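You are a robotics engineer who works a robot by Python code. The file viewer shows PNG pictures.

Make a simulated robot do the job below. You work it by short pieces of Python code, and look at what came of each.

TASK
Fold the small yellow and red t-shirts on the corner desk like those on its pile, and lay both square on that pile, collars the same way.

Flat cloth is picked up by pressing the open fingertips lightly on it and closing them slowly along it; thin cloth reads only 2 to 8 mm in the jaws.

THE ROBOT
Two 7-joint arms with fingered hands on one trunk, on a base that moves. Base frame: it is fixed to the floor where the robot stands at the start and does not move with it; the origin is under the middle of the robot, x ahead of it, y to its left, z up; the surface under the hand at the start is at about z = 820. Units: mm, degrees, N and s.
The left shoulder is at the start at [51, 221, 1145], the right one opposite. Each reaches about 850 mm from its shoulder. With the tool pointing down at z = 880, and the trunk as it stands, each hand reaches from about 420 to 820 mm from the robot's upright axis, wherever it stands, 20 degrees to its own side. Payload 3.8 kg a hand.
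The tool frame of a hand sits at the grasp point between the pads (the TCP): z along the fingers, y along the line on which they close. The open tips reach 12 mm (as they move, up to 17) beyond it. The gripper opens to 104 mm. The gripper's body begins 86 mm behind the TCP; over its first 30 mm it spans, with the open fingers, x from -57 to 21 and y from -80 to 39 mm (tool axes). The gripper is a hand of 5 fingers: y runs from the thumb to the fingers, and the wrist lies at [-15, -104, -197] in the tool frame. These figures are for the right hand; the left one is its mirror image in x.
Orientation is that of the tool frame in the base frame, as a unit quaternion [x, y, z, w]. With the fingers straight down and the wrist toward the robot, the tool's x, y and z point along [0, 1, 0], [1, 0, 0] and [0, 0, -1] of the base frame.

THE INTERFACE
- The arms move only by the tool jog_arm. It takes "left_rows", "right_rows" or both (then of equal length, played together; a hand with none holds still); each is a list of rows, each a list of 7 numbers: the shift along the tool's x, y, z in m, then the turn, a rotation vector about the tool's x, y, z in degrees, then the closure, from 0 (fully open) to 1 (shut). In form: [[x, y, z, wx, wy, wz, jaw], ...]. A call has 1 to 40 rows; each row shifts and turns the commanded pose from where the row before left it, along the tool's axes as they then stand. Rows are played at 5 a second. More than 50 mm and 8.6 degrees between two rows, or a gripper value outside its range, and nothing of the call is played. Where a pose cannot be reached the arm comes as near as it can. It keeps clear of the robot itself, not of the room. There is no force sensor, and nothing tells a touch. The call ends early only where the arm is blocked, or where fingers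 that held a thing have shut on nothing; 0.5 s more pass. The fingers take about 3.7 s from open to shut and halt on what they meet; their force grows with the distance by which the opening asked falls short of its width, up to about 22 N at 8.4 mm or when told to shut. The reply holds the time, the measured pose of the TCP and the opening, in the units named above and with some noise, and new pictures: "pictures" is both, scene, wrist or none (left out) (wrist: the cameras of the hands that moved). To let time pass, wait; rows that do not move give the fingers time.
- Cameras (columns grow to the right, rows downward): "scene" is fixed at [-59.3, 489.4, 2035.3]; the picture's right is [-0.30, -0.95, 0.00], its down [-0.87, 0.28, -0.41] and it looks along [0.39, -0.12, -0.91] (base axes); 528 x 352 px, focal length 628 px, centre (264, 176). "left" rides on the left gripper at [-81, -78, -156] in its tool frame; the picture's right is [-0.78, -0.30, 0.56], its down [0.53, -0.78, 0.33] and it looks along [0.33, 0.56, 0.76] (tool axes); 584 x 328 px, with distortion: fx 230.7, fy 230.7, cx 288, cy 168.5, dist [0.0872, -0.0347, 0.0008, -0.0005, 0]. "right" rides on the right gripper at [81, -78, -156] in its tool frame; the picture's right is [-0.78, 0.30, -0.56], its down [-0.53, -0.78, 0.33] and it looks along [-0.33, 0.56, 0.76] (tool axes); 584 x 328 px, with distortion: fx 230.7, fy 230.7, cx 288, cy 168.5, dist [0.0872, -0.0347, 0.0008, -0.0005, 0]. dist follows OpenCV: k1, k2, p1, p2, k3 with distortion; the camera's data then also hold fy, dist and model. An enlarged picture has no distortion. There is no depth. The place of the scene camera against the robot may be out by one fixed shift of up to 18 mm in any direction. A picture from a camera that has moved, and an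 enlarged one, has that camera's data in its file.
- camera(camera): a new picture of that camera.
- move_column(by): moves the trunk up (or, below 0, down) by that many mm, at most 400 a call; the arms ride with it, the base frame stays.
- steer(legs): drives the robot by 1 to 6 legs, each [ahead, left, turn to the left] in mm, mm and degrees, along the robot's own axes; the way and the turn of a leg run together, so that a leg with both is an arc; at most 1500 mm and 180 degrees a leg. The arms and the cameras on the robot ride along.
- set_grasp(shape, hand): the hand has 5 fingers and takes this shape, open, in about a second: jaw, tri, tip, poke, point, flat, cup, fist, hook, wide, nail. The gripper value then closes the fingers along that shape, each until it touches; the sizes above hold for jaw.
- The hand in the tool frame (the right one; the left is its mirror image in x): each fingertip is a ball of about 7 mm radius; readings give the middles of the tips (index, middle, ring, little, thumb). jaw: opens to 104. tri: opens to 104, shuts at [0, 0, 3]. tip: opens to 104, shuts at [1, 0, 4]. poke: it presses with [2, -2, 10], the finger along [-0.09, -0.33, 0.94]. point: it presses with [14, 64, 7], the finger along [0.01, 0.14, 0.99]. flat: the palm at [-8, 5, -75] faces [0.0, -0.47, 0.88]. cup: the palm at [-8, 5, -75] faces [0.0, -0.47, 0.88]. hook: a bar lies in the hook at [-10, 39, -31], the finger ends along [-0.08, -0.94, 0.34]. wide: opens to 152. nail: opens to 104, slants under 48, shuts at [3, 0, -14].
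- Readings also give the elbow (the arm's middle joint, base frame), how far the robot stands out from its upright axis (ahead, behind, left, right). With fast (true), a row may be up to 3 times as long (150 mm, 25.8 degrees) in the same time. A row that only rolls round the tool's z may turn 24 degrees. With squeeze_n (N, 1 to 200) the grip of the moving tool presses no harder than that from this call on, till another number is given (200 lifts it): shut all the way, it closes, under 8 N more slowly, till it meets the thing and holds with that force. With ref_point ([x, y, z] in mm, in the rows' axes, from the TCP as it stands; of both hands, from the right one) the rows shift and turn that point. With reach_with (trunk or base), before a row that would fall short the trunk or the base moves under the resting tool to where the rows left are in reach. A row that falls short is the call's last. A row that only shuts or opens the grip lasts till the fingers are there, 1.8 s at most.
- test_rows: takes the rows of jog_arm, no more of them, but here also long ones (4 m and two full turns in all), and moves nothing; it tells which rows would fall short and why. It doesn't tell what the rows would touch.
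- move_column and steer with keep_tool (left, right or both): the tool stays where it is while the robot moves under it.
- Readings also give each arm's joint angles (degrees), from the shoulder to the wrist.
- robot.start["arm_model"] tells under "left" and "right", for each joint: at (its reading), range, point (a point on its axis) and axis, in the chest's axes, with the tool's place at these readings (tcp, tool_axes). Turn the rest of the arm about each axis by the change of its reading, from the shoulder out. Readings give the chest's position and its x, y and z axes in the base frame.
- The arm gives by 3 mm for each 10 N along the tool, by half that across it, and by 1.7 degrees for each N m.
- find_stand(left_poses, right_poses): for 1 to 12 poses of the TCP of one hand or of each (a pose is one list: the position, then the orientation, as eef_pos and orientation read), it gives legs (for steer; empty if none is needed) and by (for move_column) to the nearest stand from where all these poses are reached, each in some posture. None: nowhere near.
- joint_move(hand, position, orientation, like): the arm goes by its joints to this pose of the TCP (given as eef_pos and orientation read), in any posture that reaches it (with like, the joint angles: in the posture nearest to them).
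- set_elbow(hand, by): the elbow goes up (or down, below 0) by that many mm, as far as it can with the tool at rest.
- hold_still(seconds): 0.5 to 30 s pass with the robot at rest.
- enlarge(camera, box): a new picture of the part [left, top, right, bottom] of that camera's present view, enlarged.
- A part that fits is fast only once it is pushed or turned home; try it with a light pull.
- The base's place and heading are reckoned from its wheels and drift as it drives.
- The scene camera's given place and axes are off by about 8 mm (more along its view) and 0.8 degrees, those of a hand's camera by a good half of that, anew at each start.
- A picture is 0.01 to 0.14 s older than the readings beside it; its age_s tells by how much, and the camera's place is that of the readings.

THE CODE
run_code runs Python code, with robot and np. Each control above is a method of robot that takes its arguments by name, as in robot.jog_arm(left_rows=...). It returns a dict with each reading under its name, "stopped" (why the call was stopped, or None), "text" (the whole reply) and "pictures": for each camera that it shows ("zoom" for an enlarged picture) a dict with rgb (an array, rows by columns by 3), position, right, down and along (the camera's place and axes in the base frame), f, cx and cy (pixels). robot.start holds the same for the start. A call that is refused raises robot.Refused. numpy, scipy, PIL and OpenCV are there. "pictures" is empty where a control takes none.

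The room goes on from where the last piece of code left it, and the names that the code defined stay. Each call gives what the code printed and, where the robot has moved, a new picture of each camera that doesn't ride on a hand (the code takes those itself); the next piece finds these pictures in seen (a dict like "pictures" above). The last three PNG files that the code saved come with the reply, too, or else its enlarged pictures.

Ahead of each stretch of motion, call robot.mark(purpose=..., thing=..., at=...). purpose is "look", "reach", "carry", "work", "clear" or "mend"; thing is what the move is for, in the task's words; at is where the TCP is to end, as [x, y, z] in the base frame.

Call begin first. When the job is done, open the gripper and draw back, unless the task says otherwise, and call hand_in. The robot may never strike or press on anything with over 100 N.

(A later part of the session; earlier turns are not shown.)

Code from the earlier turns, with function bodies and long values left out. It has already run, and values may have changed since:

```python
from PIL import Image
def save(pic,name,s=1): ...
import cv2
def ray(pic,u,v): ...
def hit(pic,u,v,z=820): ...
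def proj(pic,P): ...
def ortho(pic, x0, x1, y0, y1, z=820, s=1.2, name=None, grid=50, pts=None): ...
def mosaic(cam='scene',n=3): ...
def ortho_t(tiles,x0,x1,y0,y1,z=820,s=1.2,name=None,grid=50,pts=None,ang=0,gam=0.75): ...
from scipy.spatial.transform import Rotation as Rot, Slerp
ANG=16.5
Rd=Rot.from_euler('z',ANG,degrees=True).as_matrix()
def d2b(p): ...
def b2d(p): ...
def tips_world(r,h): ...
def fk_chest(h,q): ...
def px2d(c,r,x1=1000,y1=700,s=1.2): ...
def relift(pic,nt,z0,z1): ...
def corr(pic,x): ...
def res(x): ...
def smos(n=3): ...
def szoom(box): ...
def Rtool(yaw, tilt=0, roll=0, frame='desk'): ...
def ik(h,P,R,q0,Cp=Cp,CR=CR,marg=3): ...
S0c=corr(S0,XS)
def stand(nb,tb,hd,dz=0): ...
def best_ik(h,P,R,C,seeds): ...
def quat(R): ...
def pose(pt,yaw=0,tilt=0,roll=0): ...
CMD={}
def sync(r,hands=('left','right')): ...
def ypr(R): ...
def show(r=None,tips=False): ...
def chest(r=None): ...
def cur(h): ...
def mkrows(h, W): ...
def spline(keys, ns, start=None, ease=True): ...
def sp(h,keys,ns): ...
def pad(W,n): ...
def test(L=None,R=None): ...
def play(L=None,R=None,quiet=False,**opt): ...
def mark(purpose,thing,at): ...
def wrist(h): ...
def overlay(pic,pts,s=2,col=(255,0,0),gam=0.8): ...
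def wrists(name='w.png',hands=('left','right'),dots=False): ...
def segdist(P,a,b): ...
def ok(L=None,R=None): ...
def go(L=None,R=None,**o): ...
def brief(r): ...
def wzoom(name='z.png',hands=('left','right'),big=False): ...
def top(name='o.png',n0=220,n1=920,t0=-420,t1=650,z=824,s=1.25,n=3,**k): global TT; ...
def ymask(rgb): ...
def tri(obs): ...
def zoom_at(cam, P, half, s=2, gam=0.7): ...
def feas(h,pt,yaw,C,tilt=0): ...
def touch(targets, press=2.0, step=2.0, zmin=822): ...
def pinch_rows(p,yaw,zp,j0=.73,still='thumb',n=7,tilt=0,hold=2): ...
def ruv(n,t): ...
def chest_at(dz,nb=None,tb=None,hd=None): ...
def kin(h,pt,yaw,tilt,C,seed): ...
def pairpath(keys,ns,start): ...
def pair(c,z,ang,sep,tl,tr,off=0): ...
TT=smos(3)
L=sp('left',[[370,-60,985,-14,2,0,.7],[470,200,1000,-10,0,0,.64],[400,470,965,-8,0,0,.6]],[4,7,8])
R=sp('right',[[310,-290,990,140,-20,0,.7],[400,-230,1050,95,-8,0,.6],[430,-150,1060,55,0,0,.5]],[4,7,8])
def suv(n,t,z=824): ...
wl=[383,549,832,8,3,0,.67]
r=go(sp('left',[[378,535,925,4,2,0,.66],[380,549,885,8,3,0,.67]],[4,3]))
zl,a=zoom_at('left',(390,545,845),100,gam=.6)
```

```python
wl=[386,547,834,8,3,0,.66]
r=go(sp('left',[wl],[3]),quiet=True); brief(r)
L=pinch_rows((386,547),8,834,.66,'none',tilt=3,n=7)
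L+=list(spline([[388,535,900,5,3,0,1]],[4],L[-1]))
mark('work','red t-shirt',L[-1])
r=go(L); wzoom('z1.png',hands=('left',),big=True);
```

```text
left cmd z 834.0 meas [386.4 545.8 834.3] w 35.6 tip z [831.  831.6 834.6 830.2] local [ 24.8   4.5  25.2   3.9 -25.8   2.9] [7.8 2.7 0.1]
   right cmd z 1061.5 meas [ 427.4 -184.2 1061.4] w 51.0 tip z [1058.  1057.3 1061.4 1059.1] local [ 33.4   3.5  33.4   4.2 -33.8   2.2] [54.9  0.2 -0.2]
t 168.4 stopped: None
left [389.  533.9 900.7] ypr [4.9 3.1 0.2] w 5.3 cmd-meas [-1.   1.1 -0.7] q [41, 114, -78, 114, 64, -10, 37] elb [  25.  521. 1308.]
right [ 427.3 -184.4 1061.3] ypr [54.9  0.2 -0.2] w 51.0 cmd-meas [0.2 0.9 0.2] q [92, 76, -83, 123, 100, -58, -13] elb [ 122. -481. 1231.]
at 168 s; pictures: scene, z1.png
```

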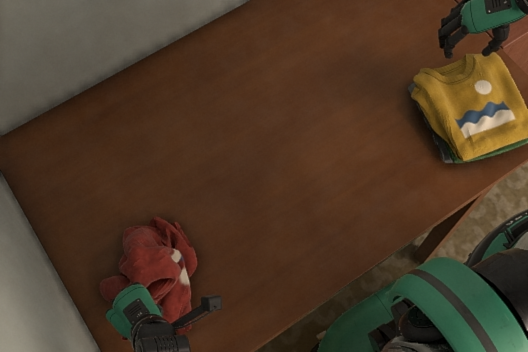

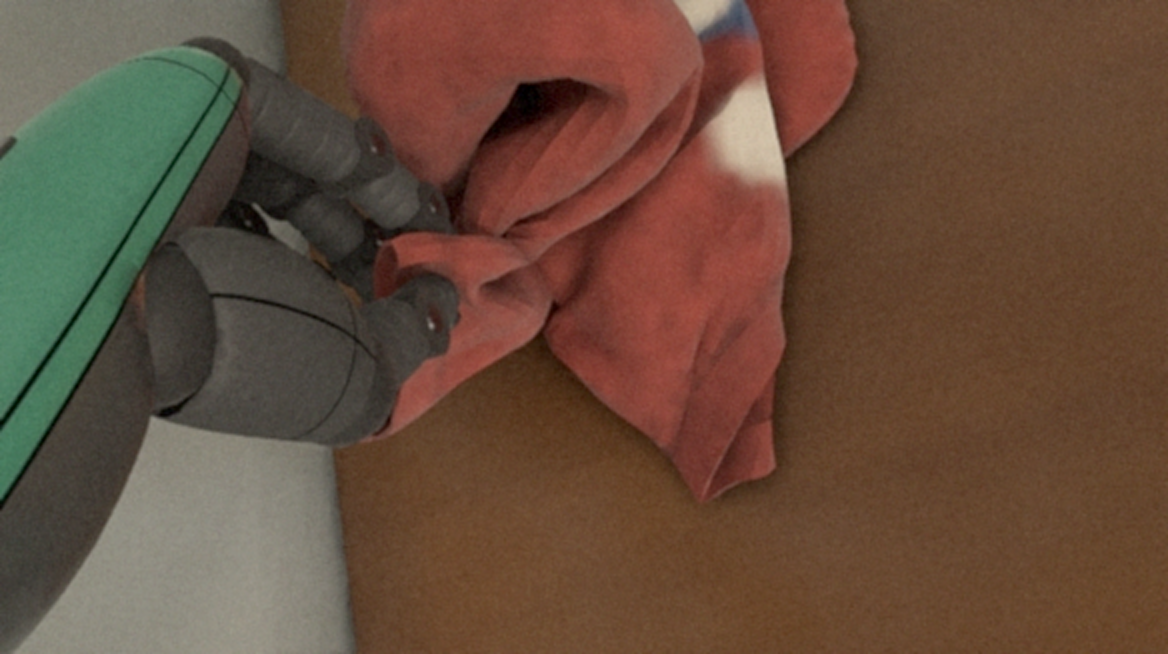

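```python
mark('work','red t-shirt',(490,250,1390))
r=robot.set_elbow(hand='left',by=-220); sync(r,['left']); show(r)
L=sp('left',[[440,470,1020,-10,15,0,1],[490,370,1200,-35,38,0,1],[495,255,1390,-60,55,0,1]],[5,7,7])
print(ok(L))
```

```text
t 171.1 stopped: None
left [387.3 534.3 900.4] ypr [4.9 3.3 0.3] w 5.3 cmd-meas [0. 0. 0.] q [136, 134, -133, 114, 62, -53, -3] elb [ -51.  472. 1089.]
right [ 427.2 -184.3 1061.4] ypr [54.9  0.2 -0.2] w 51.0 cmd-meas [0.3 0.9 0.1] q [92, 76, -83, 123, 100, -58, -13] elb [ 121. -481. 1232.]
True
at 171 s; pictures: scene
```

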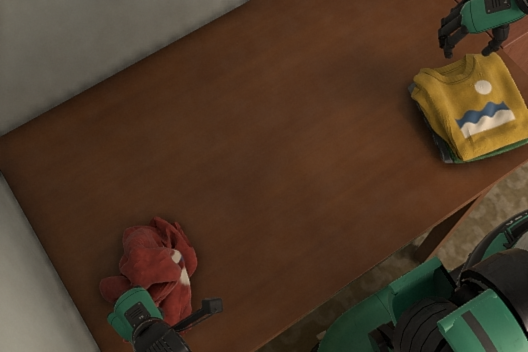

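```python
r=go(L); 
def sview(name='s.png',n=3,gam=.65,s=1):
    global TT
    TT=smos(n); rows=[np.hstack([cv2.resize(np.array(TT[j*n+i]['rgb']),(440,293),interpolation=cv2.INTER_AREA) for i in range(n)]) for j in range(n)]
    im=np.vstack(rows); Image.fromarray(np.clip(255*(im/255.)**gam,0,255).astype(np.uint8)).save(name)
sview(); W11=wrists();
```

```text
t 175.7 stopped: None
left [ 497.4  257.4 1391.4] ypr [-59.6  54.9  -0.3] w 5.3 cmd-meas [-2.4 -2.4 -1.4] q [149, 85, -116, 100, 163, -46, -52] elb [ 118.  527. 1265.]
right [ 427.5 -184.5 1061.2] ypr [54.9  0.2 -0.2] w 51.0 cmd-meas [-0.   1.   0.3] q [92, 76, -83, 123, 100, -58, -13] elb [ 121. -481. 1231.]
at 176 s; pictures: scene, s.png, w.png
```

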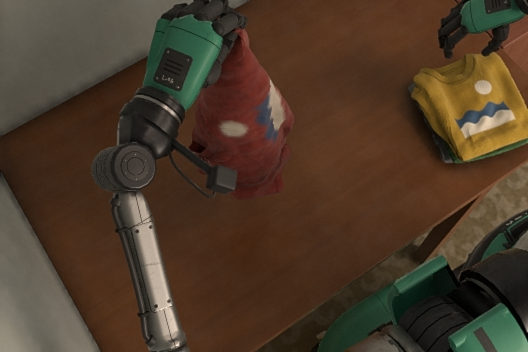

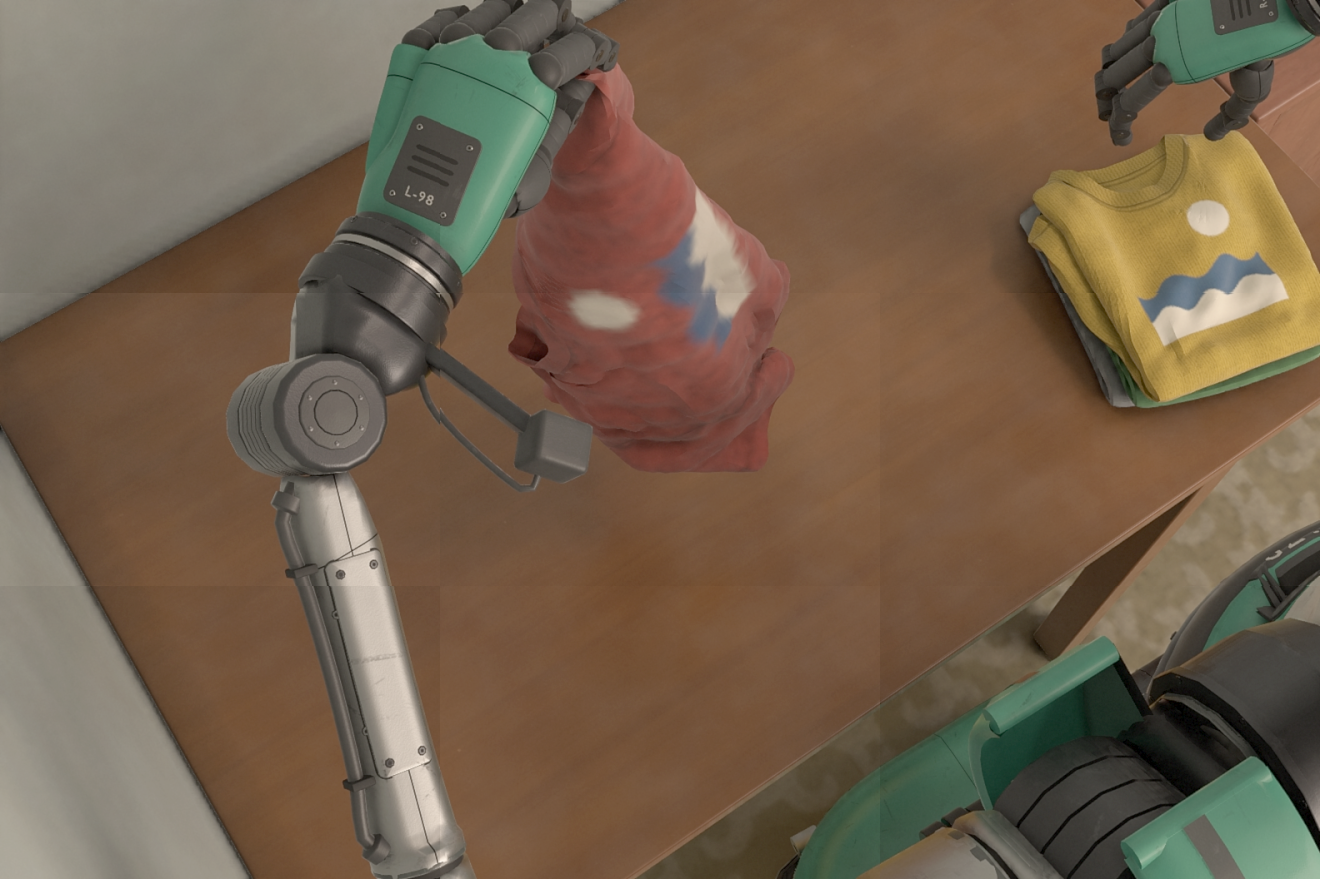

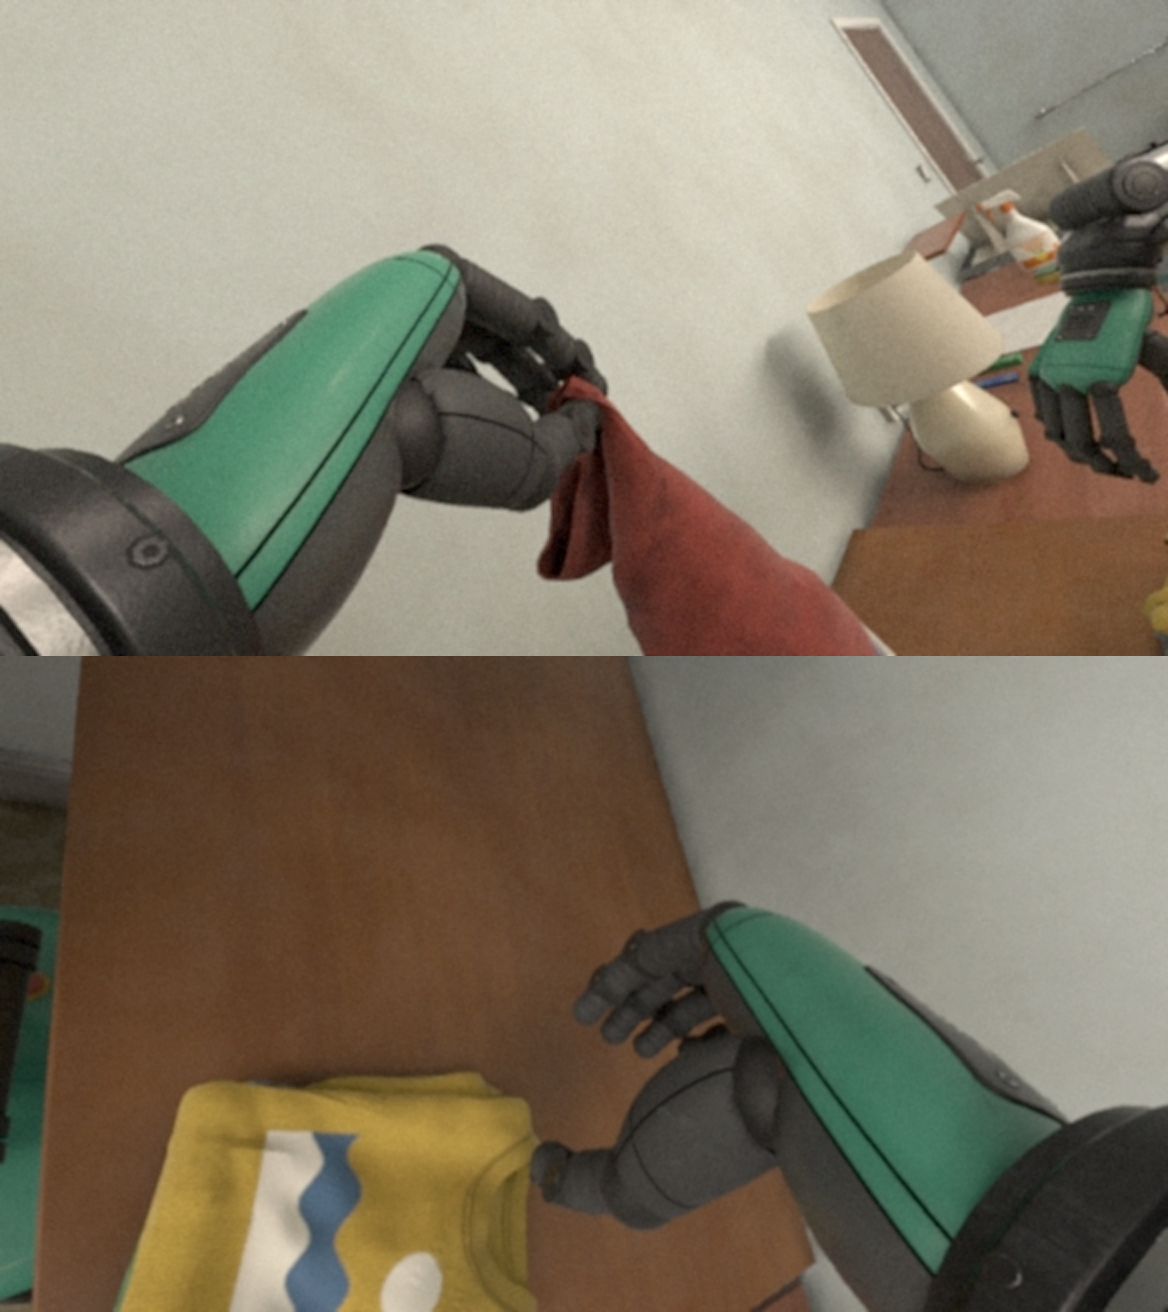

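```python
z1=szoom([185,70,335,200]); Image.fromarray(overlay(z1,None,s=2.4,gam=.55)).save('a.png')
z2=szoom([190,110,270,180]); Image.fromarray(overlay(z2,None,s=2,gam=.55)).save('b.png')
z3=szoom([240,125,330,195]); Image.fromarray(overlay(z3,None,s=2,gam=.55)).save('c.png')
for uv in((241,124),(205,140),(305,187),(256,188),(316,145),(314,108)):
    print(uv,[b2d(hit(S0c,*uv,z=zz_)).round(0).tolist() for zz_ in(1200,1100,1000,900)])
```

```text
(241, 124) [[475.0, 271.0, 1200.0], [521.0, 244.0, 1100.0], [568.0, 217.0, 1000.0], [614.0, 189.0, 900.0]]
(205, 140) [[483.0, 329.0, 1200.0], [530.0, 308.0, 1100.0], [577.0, 288.0, 1000.0], [624.0, 268.0, 900.0]]
(305, 187) [[342.0, 252.0, 1200.0], [372.0, 223.0, 1100.0], [402.0, 193.0, 1000.0], [431.0, 163.0, 900.0]]
(256, 188) [[379.0, 310.0, 1200.0], [414.0, 287.0, 1100.0], [448.0, 265.0, 1000.0], [482.0, 242.0, 900.0]]
(316, 145) [[386.0, 201.0, 1200.0], [421.0, 165.0, 1100.0], [457.0, 129.0, 1000.0], [492.0, 93.0, 900.0]]
(314, 108) [[437.0, 167.0, 1200.0], [478.0, 127.0, 1100.0], [520.0, 87.0, 1000.0], [561.0, 47.0, 900.0]]
at 181 s; pictures: a.png, b.png, c.png
```

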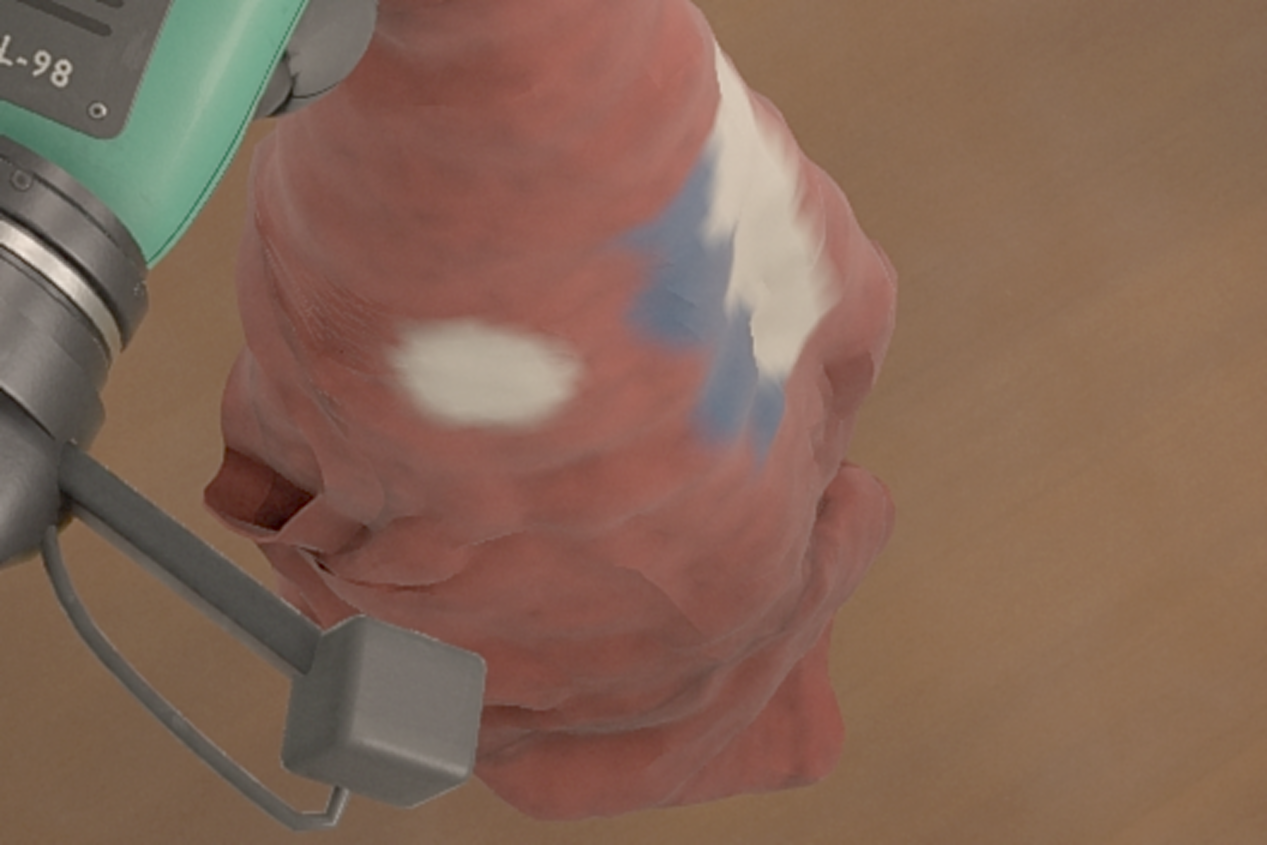

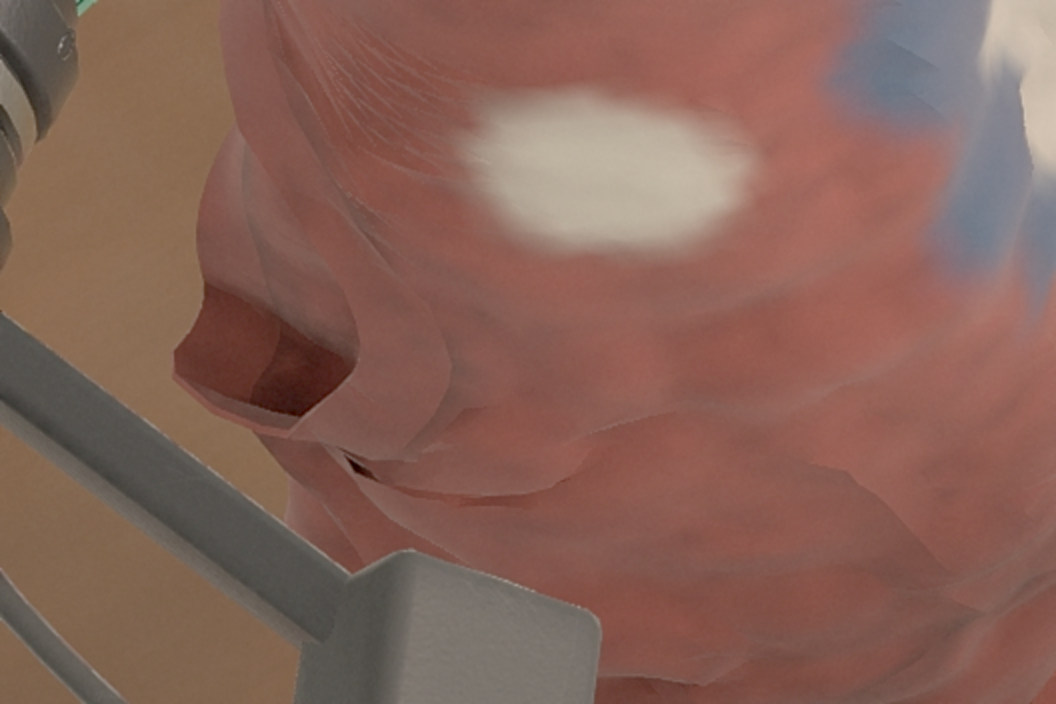

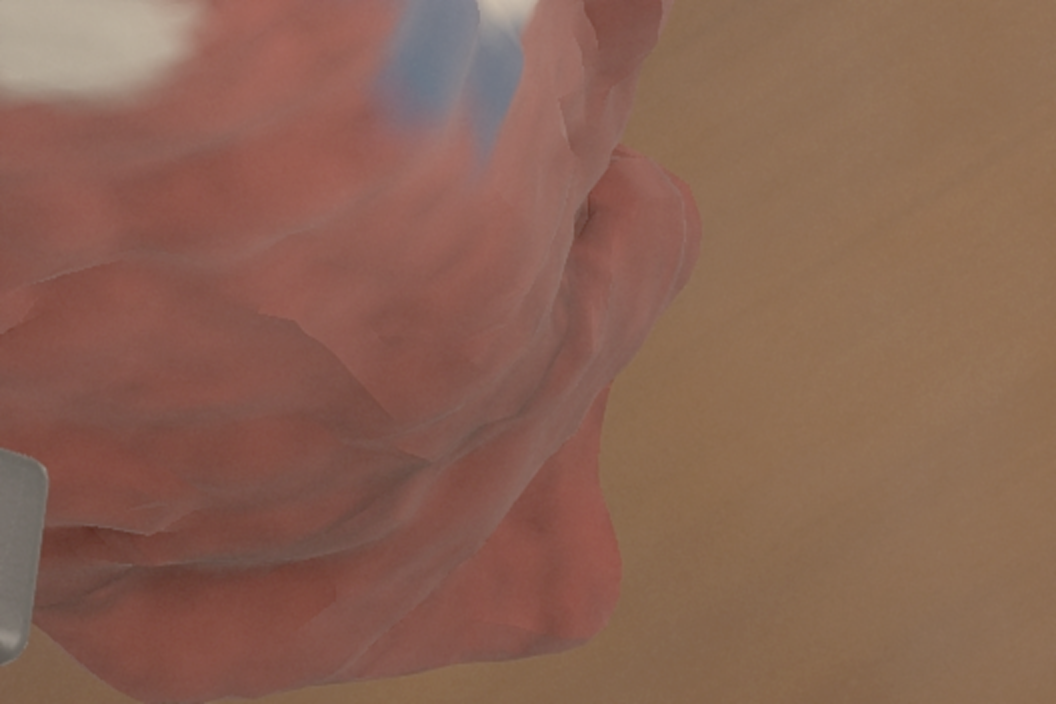

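```python
CAMT={'right':(np.array([81,-78,-156.]),np.array([-0.78,0.30,-0.56]),np.array([-0.53,-0.78,0.33]),np.array([-0.33,0.56,0.76])),
      'left':(np.array([-81,-78,-156.]),np.array([-0.78,-0.30,0.56]),np.array([0.53,-0.78,0.33]),np.array([0.33,0.56,0.76]))}
def vcam(h,w):
    R=Rtool(*w[3:6]); p_,a,b,c=CAMT[h]
    return dict(position=d2b(w[:3])+R@p_,right=R@a,down=R@b,along=R@c,f=230.7,fy=230.7,cx=288,cy=168.5,dist=[0.0872,-0.0347,0,0,0])
def free_px(h,uv):
    u,v=uv[...,0],uv[...,1]
    if h=='left': u=584-u
    ins=np.minimum(np.minimum(u,584-u),np.minimum(v,328-v))
    occ=np.maximum(255-u,110-v)
    return np.minimum(ins,occ)
pts=np.array([d2b([490,250+dt,z_]) for z_,dt in((1380,0),(1200,0),(1000,100),(1000,-120),(850,0))])
res_=[]
for yaw in range(20,111,10):
  for tilt in range(0,71,10):
    for roll in range(-30,61,15):
        w=[400,-110,1080,yaw,tilt,roll]; m=free_px('right',proj(vcam('right',w),pts)).min()
        d=np.degrees(np.linalg.norm(Rot.from_matrix(CMD['right'][1].T@Rtool(yaw,tilt,roll)).as_rotvec()))
        res_.append((round(m),round(d),yaw,tilt,roll))
print(sorted(res_,reverse=True)[:10]); print(sorted([x for x in res_ if x[0]>10],key=lambda x:x[1])[:8])
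```

```text
[(51, 71, 70, 70, -15), (47, 70, 60, 70, 0), (40, 71, 40, 70, 15), (36, 64, 40, 60, 30), (35, 71, 50, 70, 15), (35, 70, 50, 70, 0), (31, 70, 20, 60, 45), (30, 69, 30, 60, 45), (30, 61, 50, 60, 15), (29, 74, 90, 70, -30)]
[(18, 52, 70, 50, 0), (11, 53, 60, 50, 15), (18, 54, 80, 50, -15), (24, 54, 90, 40, -30), (24, 57, 80, 50, -30), (28, 60, 60, 60, 0), (11, 60, 90, 50, -30), (30, 61, 50, 60, 15)]
at 181 s; pictures: none, as the robot has not moved
```

```python
R=sp('right',[[420,-100,1085,70,58,-5,.55]],[9])
mark('reach','red t-shirt',R[-1])
r=go(None,R)
def vproj(tiles,origin,ax,h0,h1,z0,z1,s=1.5,name=None,gam=.6,grid=50):
    # picture resampled on the upright plane through origin (n,t) along direction ax (deg, desk frame); ax points to the picture's left
    if isinstance(tiles,dict): tiles=[tiles]
    H=int((z1-z0)*s);W=int((h1-h0)*s); Z=z1-(np.arange(H)+.5)/s; A=h1-(np.arange(W)+.5)/s
    ZZ,AA=np.meshgrid(Z,A,indexing='ij'); u=np.array([np.cos(np.radians(ax)),np.sin(np.radians(ax))])
    P=np.stack([origin[0]+AA*u[0],origin[1]+AA*u[1],ZZ],-1)@Rd.T
    im=np.zeros((H,W,3),np.uint8); best=np.full((H,W),-1.5)
    for t in tiles:
        uv=proj(t,P).astype(np.float32)-0.5; h,w=t['rgb'].shape[:2]
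        m=np.minimum(np.minimum(uv[...,0],w-1-uv[...,0]),np.minimum(uv[...,1],h-1-uv[...,1])); m[((P-t['position'])@np.array(t['along']))<=0]=-9
        w_=cv2.remap(np.array(t['rgb']).astype(np.uint8),uv[...,0],uv[...,1],cv2.INTER_CUBIC,borderMode=cv2.BORDER_REPLICATE)
        k=m>best; im[k]=w_[k]; best[k]=m[k]
    im=np.clip(255*(im/255.)**gam,0,255).astype(np.uint8).copy()
    if grid:
        ov=im.copy()
        for z_ in range(int(np.ceil(z0/grid)*grid),int(z1)+1,grid):
            r_=int((z1-z_)*s); cv2.line(ov,(0,r_),(W,r_),(255,255,255),1)
            for I in(im,ov): cv2.putText(I,str(z_),(2,r_-2),0,0.42,(0,0,255),1)
        for a in range(int(np.ceil(h0/grid)*grid),int(h1)+1,grid):
            c=int((h1-a)*s); cv2.line(ov,(c,0),(c,H),(255,255,255),1)
            for I in(im,ov): cv2.putText(I,str(a),(c+2,12),0,0.42,(0,0,255),1)
        im=cv2.addWeighted(im,0.85,ov,0.15,0)
    if name: Image.fromarray(im).save(name)
    return im
TRm=mosaic('right',3); vproj(TRm,(497,257),-20,-220,220,800,1450,s=1.7,name='a.png'); wrists(hands=('right',));
```

```text
t 185.2 stopped: None
left [ 497.   257.1 1391.3] ypr [-59.5  55.   -0.3] w 5.3 cmd-meas [-2.  -2.1 -1.3] q [149, 85, -116, 101, 163, -46, -52] elb [ 117.  528. 1264.]
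right [ 420.  -101.1 1085.3] ypr [69.6 58.2 -4.8] w 47.3 cmd-meas [ 0.   1.1 -0.3] q [-2, 48, -2, 124, 130, -43, -75] elb [  37. -417. 1032.]
at 185 s; pictures: scene, a.png, w.png
```

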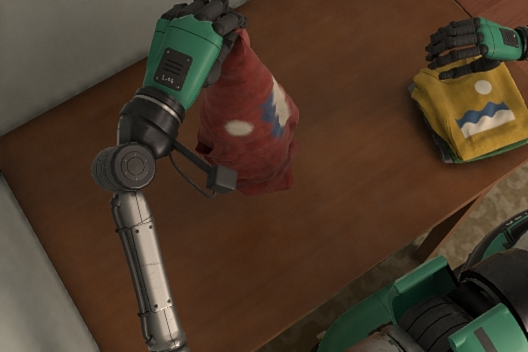

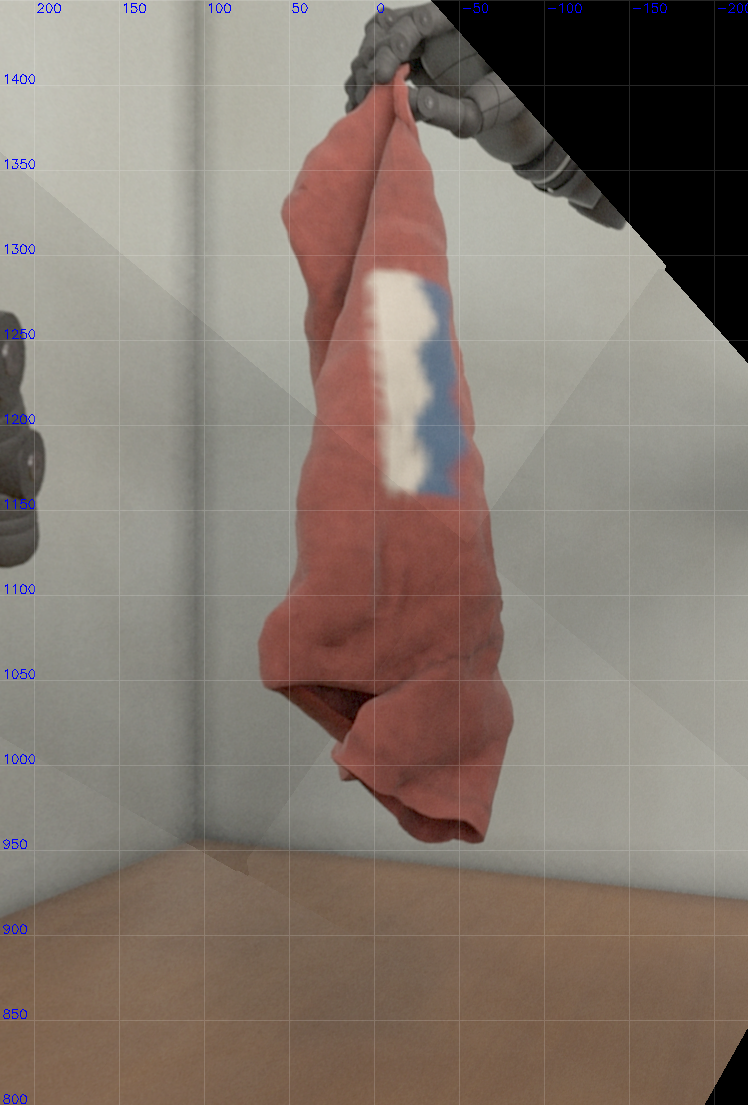

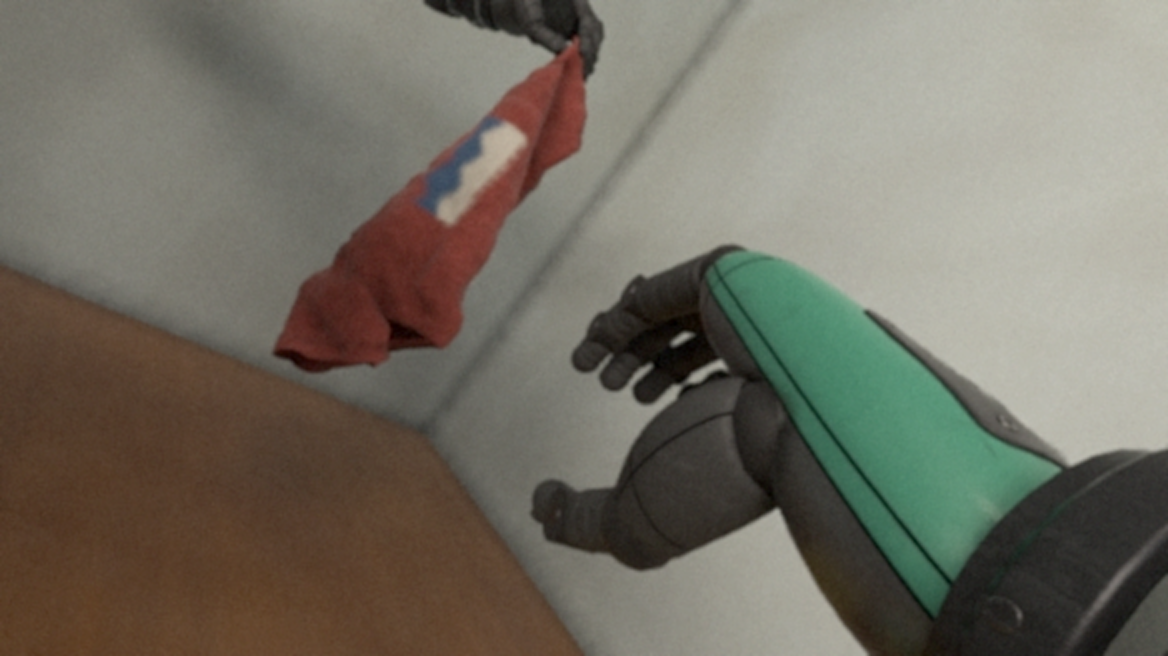

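```python
Wr=wrist('right')
Zs=[robot.enlarge(camera='right',box=b)['pictures']['zoom'] for b in([125,120,245,195],[165,70,285,145],[205,10,325,85])]
a=vproj(Zs,(497,257),160,-130,130,930,1200,s=4,gam=.55); Image.fromarray(a).save('a.png')
a=vproj(Zs,(497,257),160,-130,130,1170,1440,s=4,gam=.55); Image.fromarray(a).save('b.png')
TLm=mosaic('left',2); Image.fromarray(overlay(wrist('left'),None,gam=.6)).save('c.png')
print(b2d(Wr['position']))
```

```text
[ 273.21070679 -225.48141763 1098.4       ]
at 185 s; pictures: a.png, b.png, c.png
```

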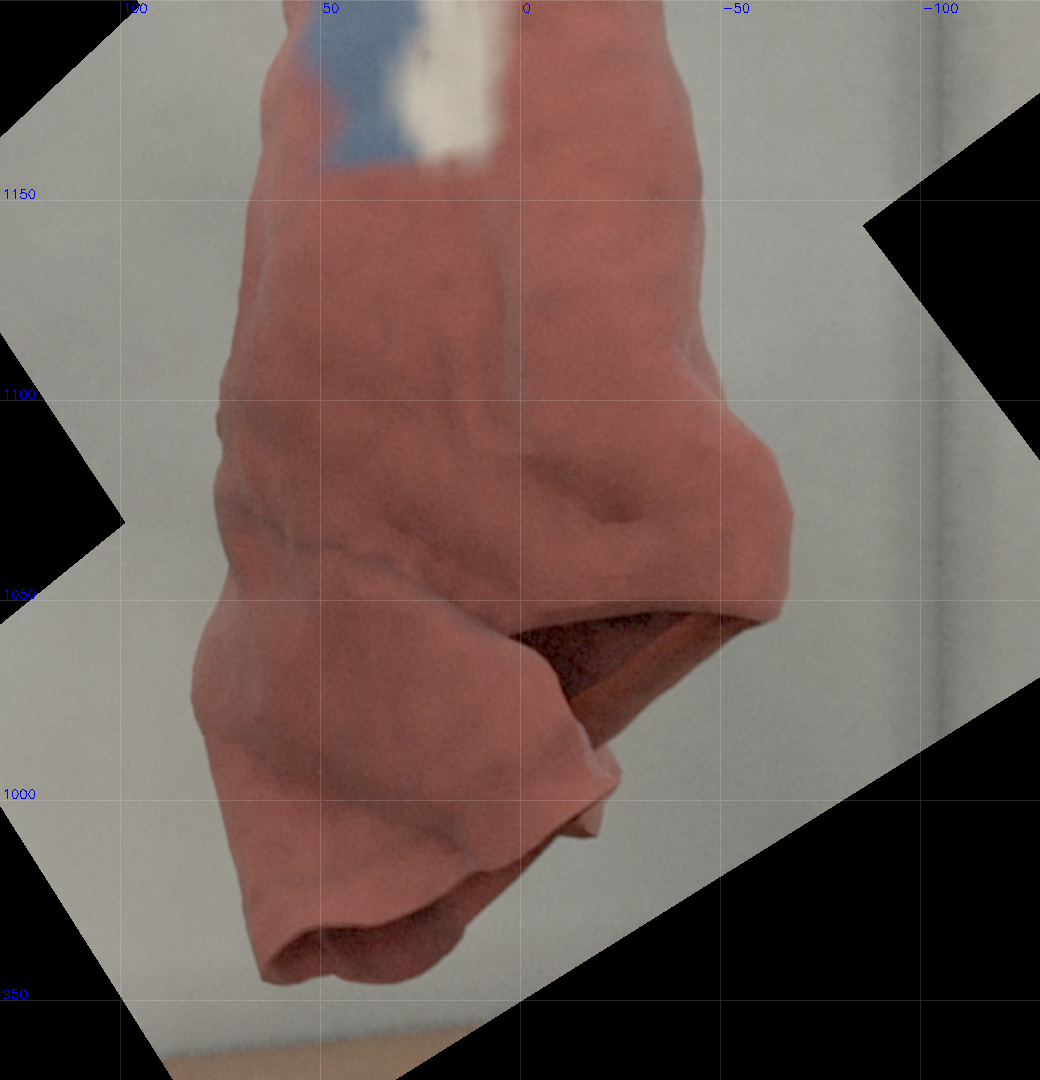

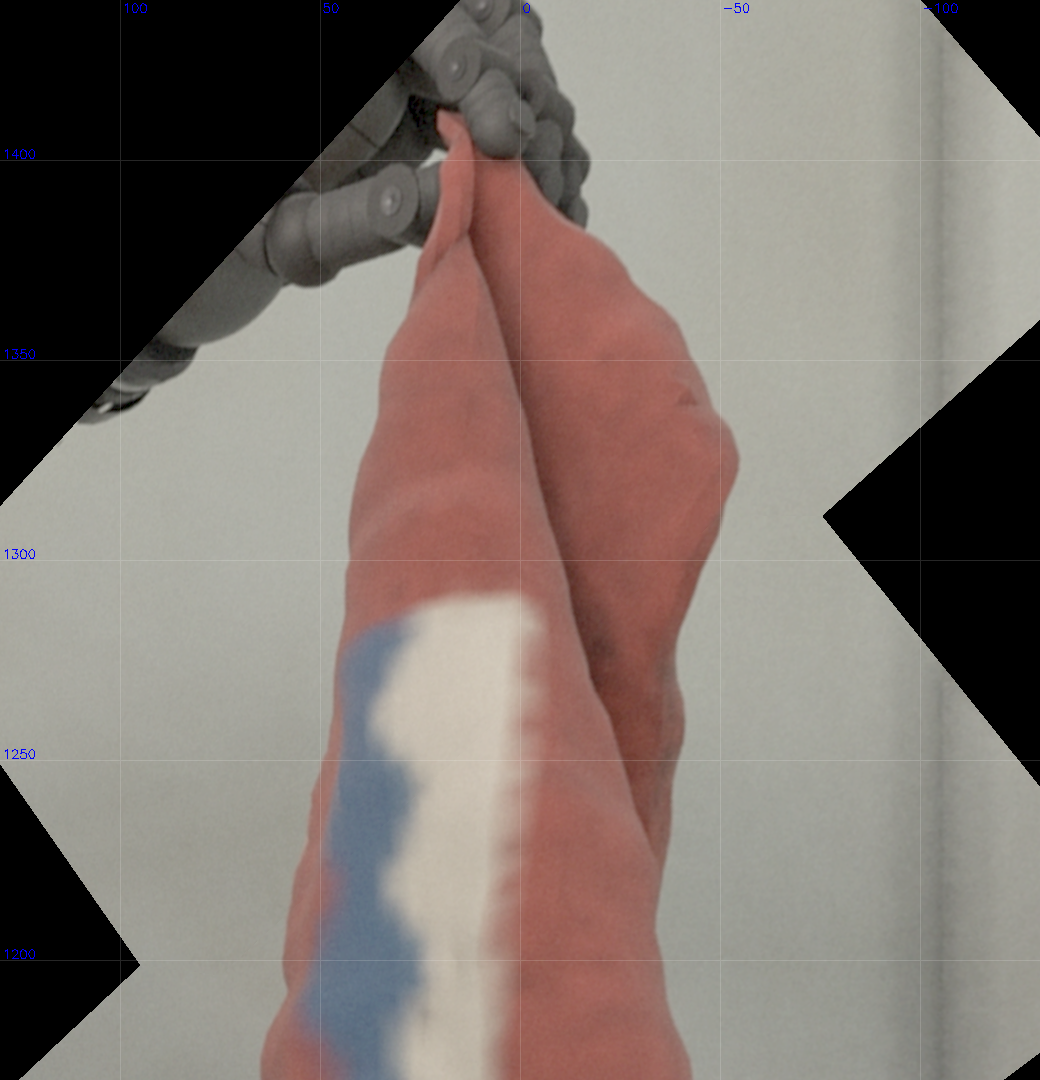

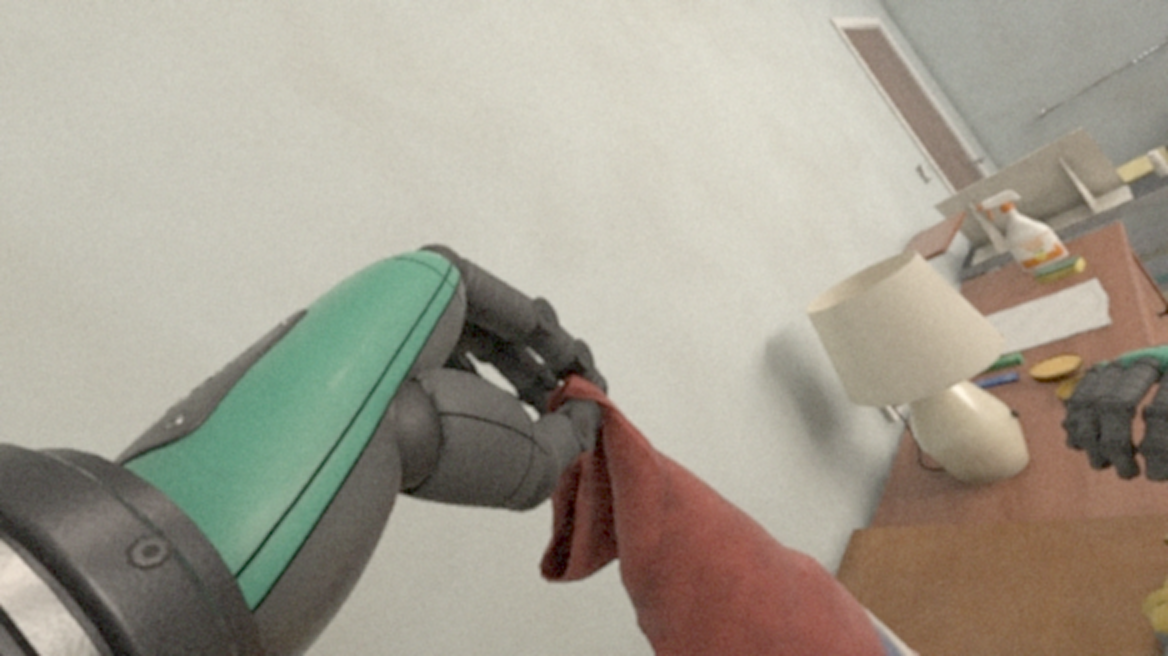

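```python
L=sp('left',[[700,215,1320,-45,52,0,1],[725,205,1255,-42,50,0,1],[560,185,1075,-35,35,0,1],[430,170,935,-28,22,0,1],[372,162,868,-25,14,0,1]],[7,3,7,5,4])
mark('work','red t-shirt',L[-1])
r=go(L)
top(n0=250,n1=880,t0=-200,t1=450,s=1.8,gam=.6);
wrists();
```

```text
t 193.6 stopped: None
left [372.2 161.8 869.8] ypr [-25.   14.1  -0.3] w 2.8 cmd-meas [-0.2  0.2 -1.8] q [-23, 56, -16, 141, 8, -44, 39] elb [  24.  482. 1068.]
right [ 419.9 -101.1 1085.4] ypr [69.6 58.  -4.8] w 47.3 cmd-meas [ 0.1  1.1 -0.4] q [-2, 48, -2, 124, 130, -43, -75] elb [  37. -418. 1033.]
at 194 s; pictures: scene, o.png, w.png
```

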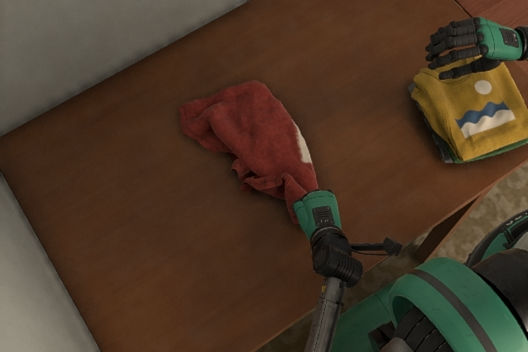

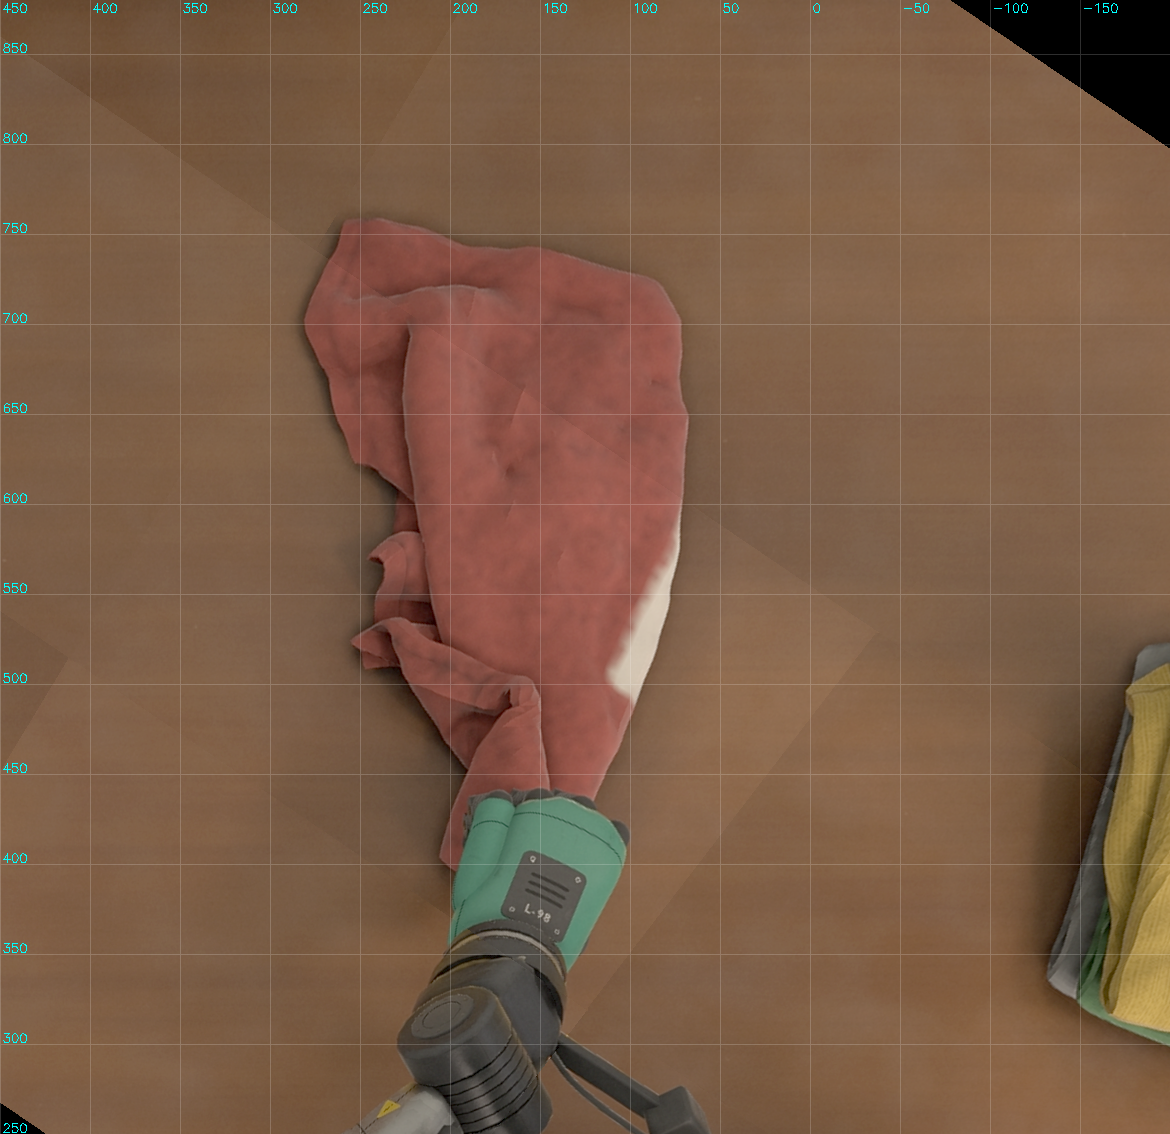

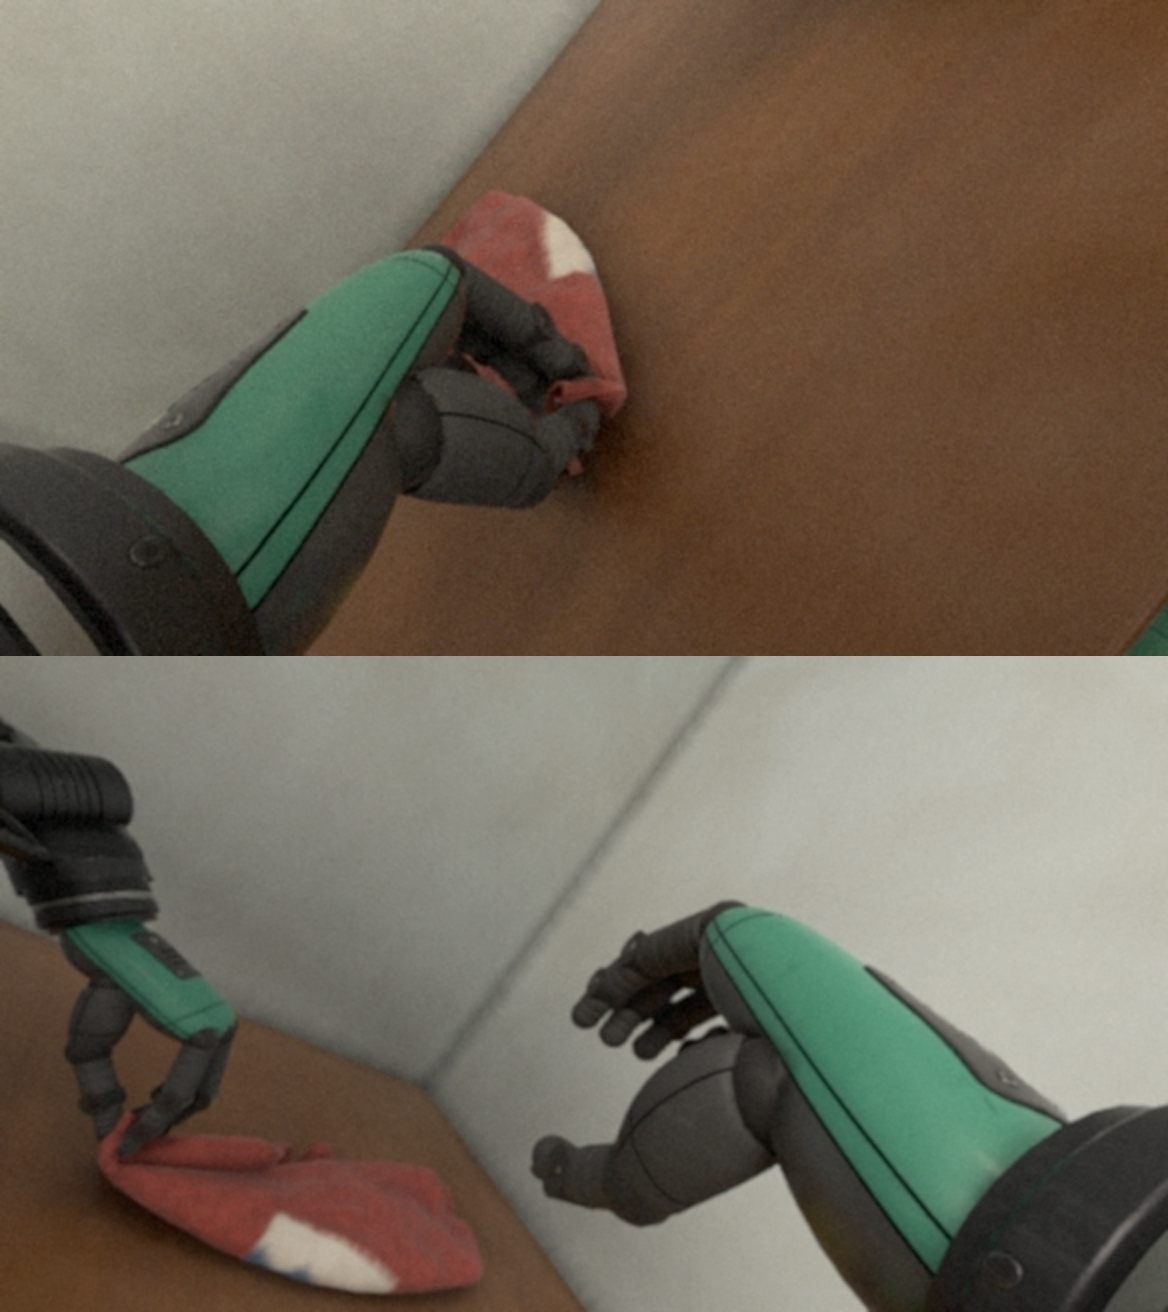

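```python
def sortho(n0,n1,t0,t1,z=830,s=3,name='o.png',gam=.55,grid=20,tile=66,pts=None):
    c=np.array([proj(S0c,d2b([n,t,z])) for n in(n0,n1) for t in(t0,t1)])
    u0,v0=np.maximum(c.min(0),0); u1,v1=np.minimum(c.max(0),[528,352]); tw=tile*1.5; th=tile
    nu=int(np.ceil((u1-u0)/(tw-4))); nv=int(np.ceil((v1-v0)/(th-4))); Ts=[]
    for i in range(nu):
        for j in range(nv):
            a=min(u0+i*(tw-4),528-tw); b=min(v0+j*(th-4),352-th)
            Ts.append(szoom([a,b,a+tw,b+th]))
    ortho_t(Ts,n0,n1,t0,t1,z=z,s=s,ang=ANG,grid=grid,name=name,gam=gam,pts=pts); return Ts
Ts=sortho(370,780,50,310,z=845,s=3.3)
```

```text
at 194 s; pictures: o.png
```

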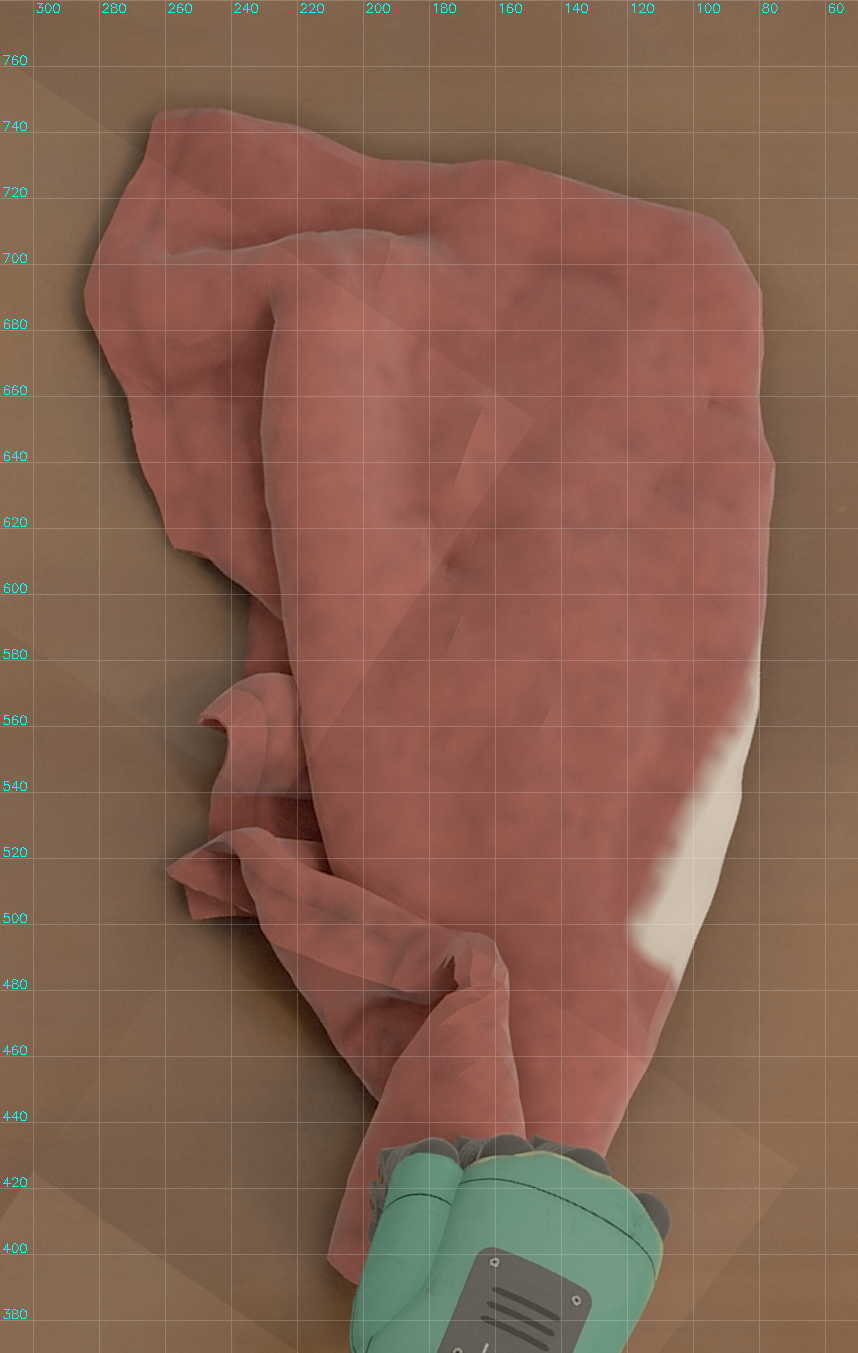

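```python
mark('reach','red t-shirt hem',(615,262,900))
L=sp('left',[[368,160,858,-25,14,0,.8],[358,160,885,-25,8,0,.66],[420,215,960,-35,2,0,.62],[560,275,945,-50,2,0,.62],[612,264,900,-53,4,0,.62]],[4,3,4,5,3])
r=go(L)
zl,a=zoom_at('left',(610,235,840),130,gam=.55); Image.fromarray(a).save('a.png')
ortho_t(zl,520,720,140,320,z=835,s=4.5,ang=ANG,grid=20,name='b.png',gam=.55);
top(n0=300,n1=820,t0=-50,t1=400,s=2,gam=.55);
```

```text
left hand would fall short: row 7, 8 (row 7: joint 4 at its end (1 is at the shoulder); short by 6.0 mm and 1.0 degrees; another posture of the arm reaches the last pose; with reach_with the robot looks for a place from which the rows are in reach)
Traceback (most recent call last):
  File "code76", line 4, in <module>
    r=go(L)
  File "code13", line 17, in go
    if not ok(L,R): raise RuntimeError('not played')
                    ^^^^^^^^^^^^^^^^^^^^^^^^^^^^^^^^
RuntimeError: not played
at 194 s; pictures: scene
```

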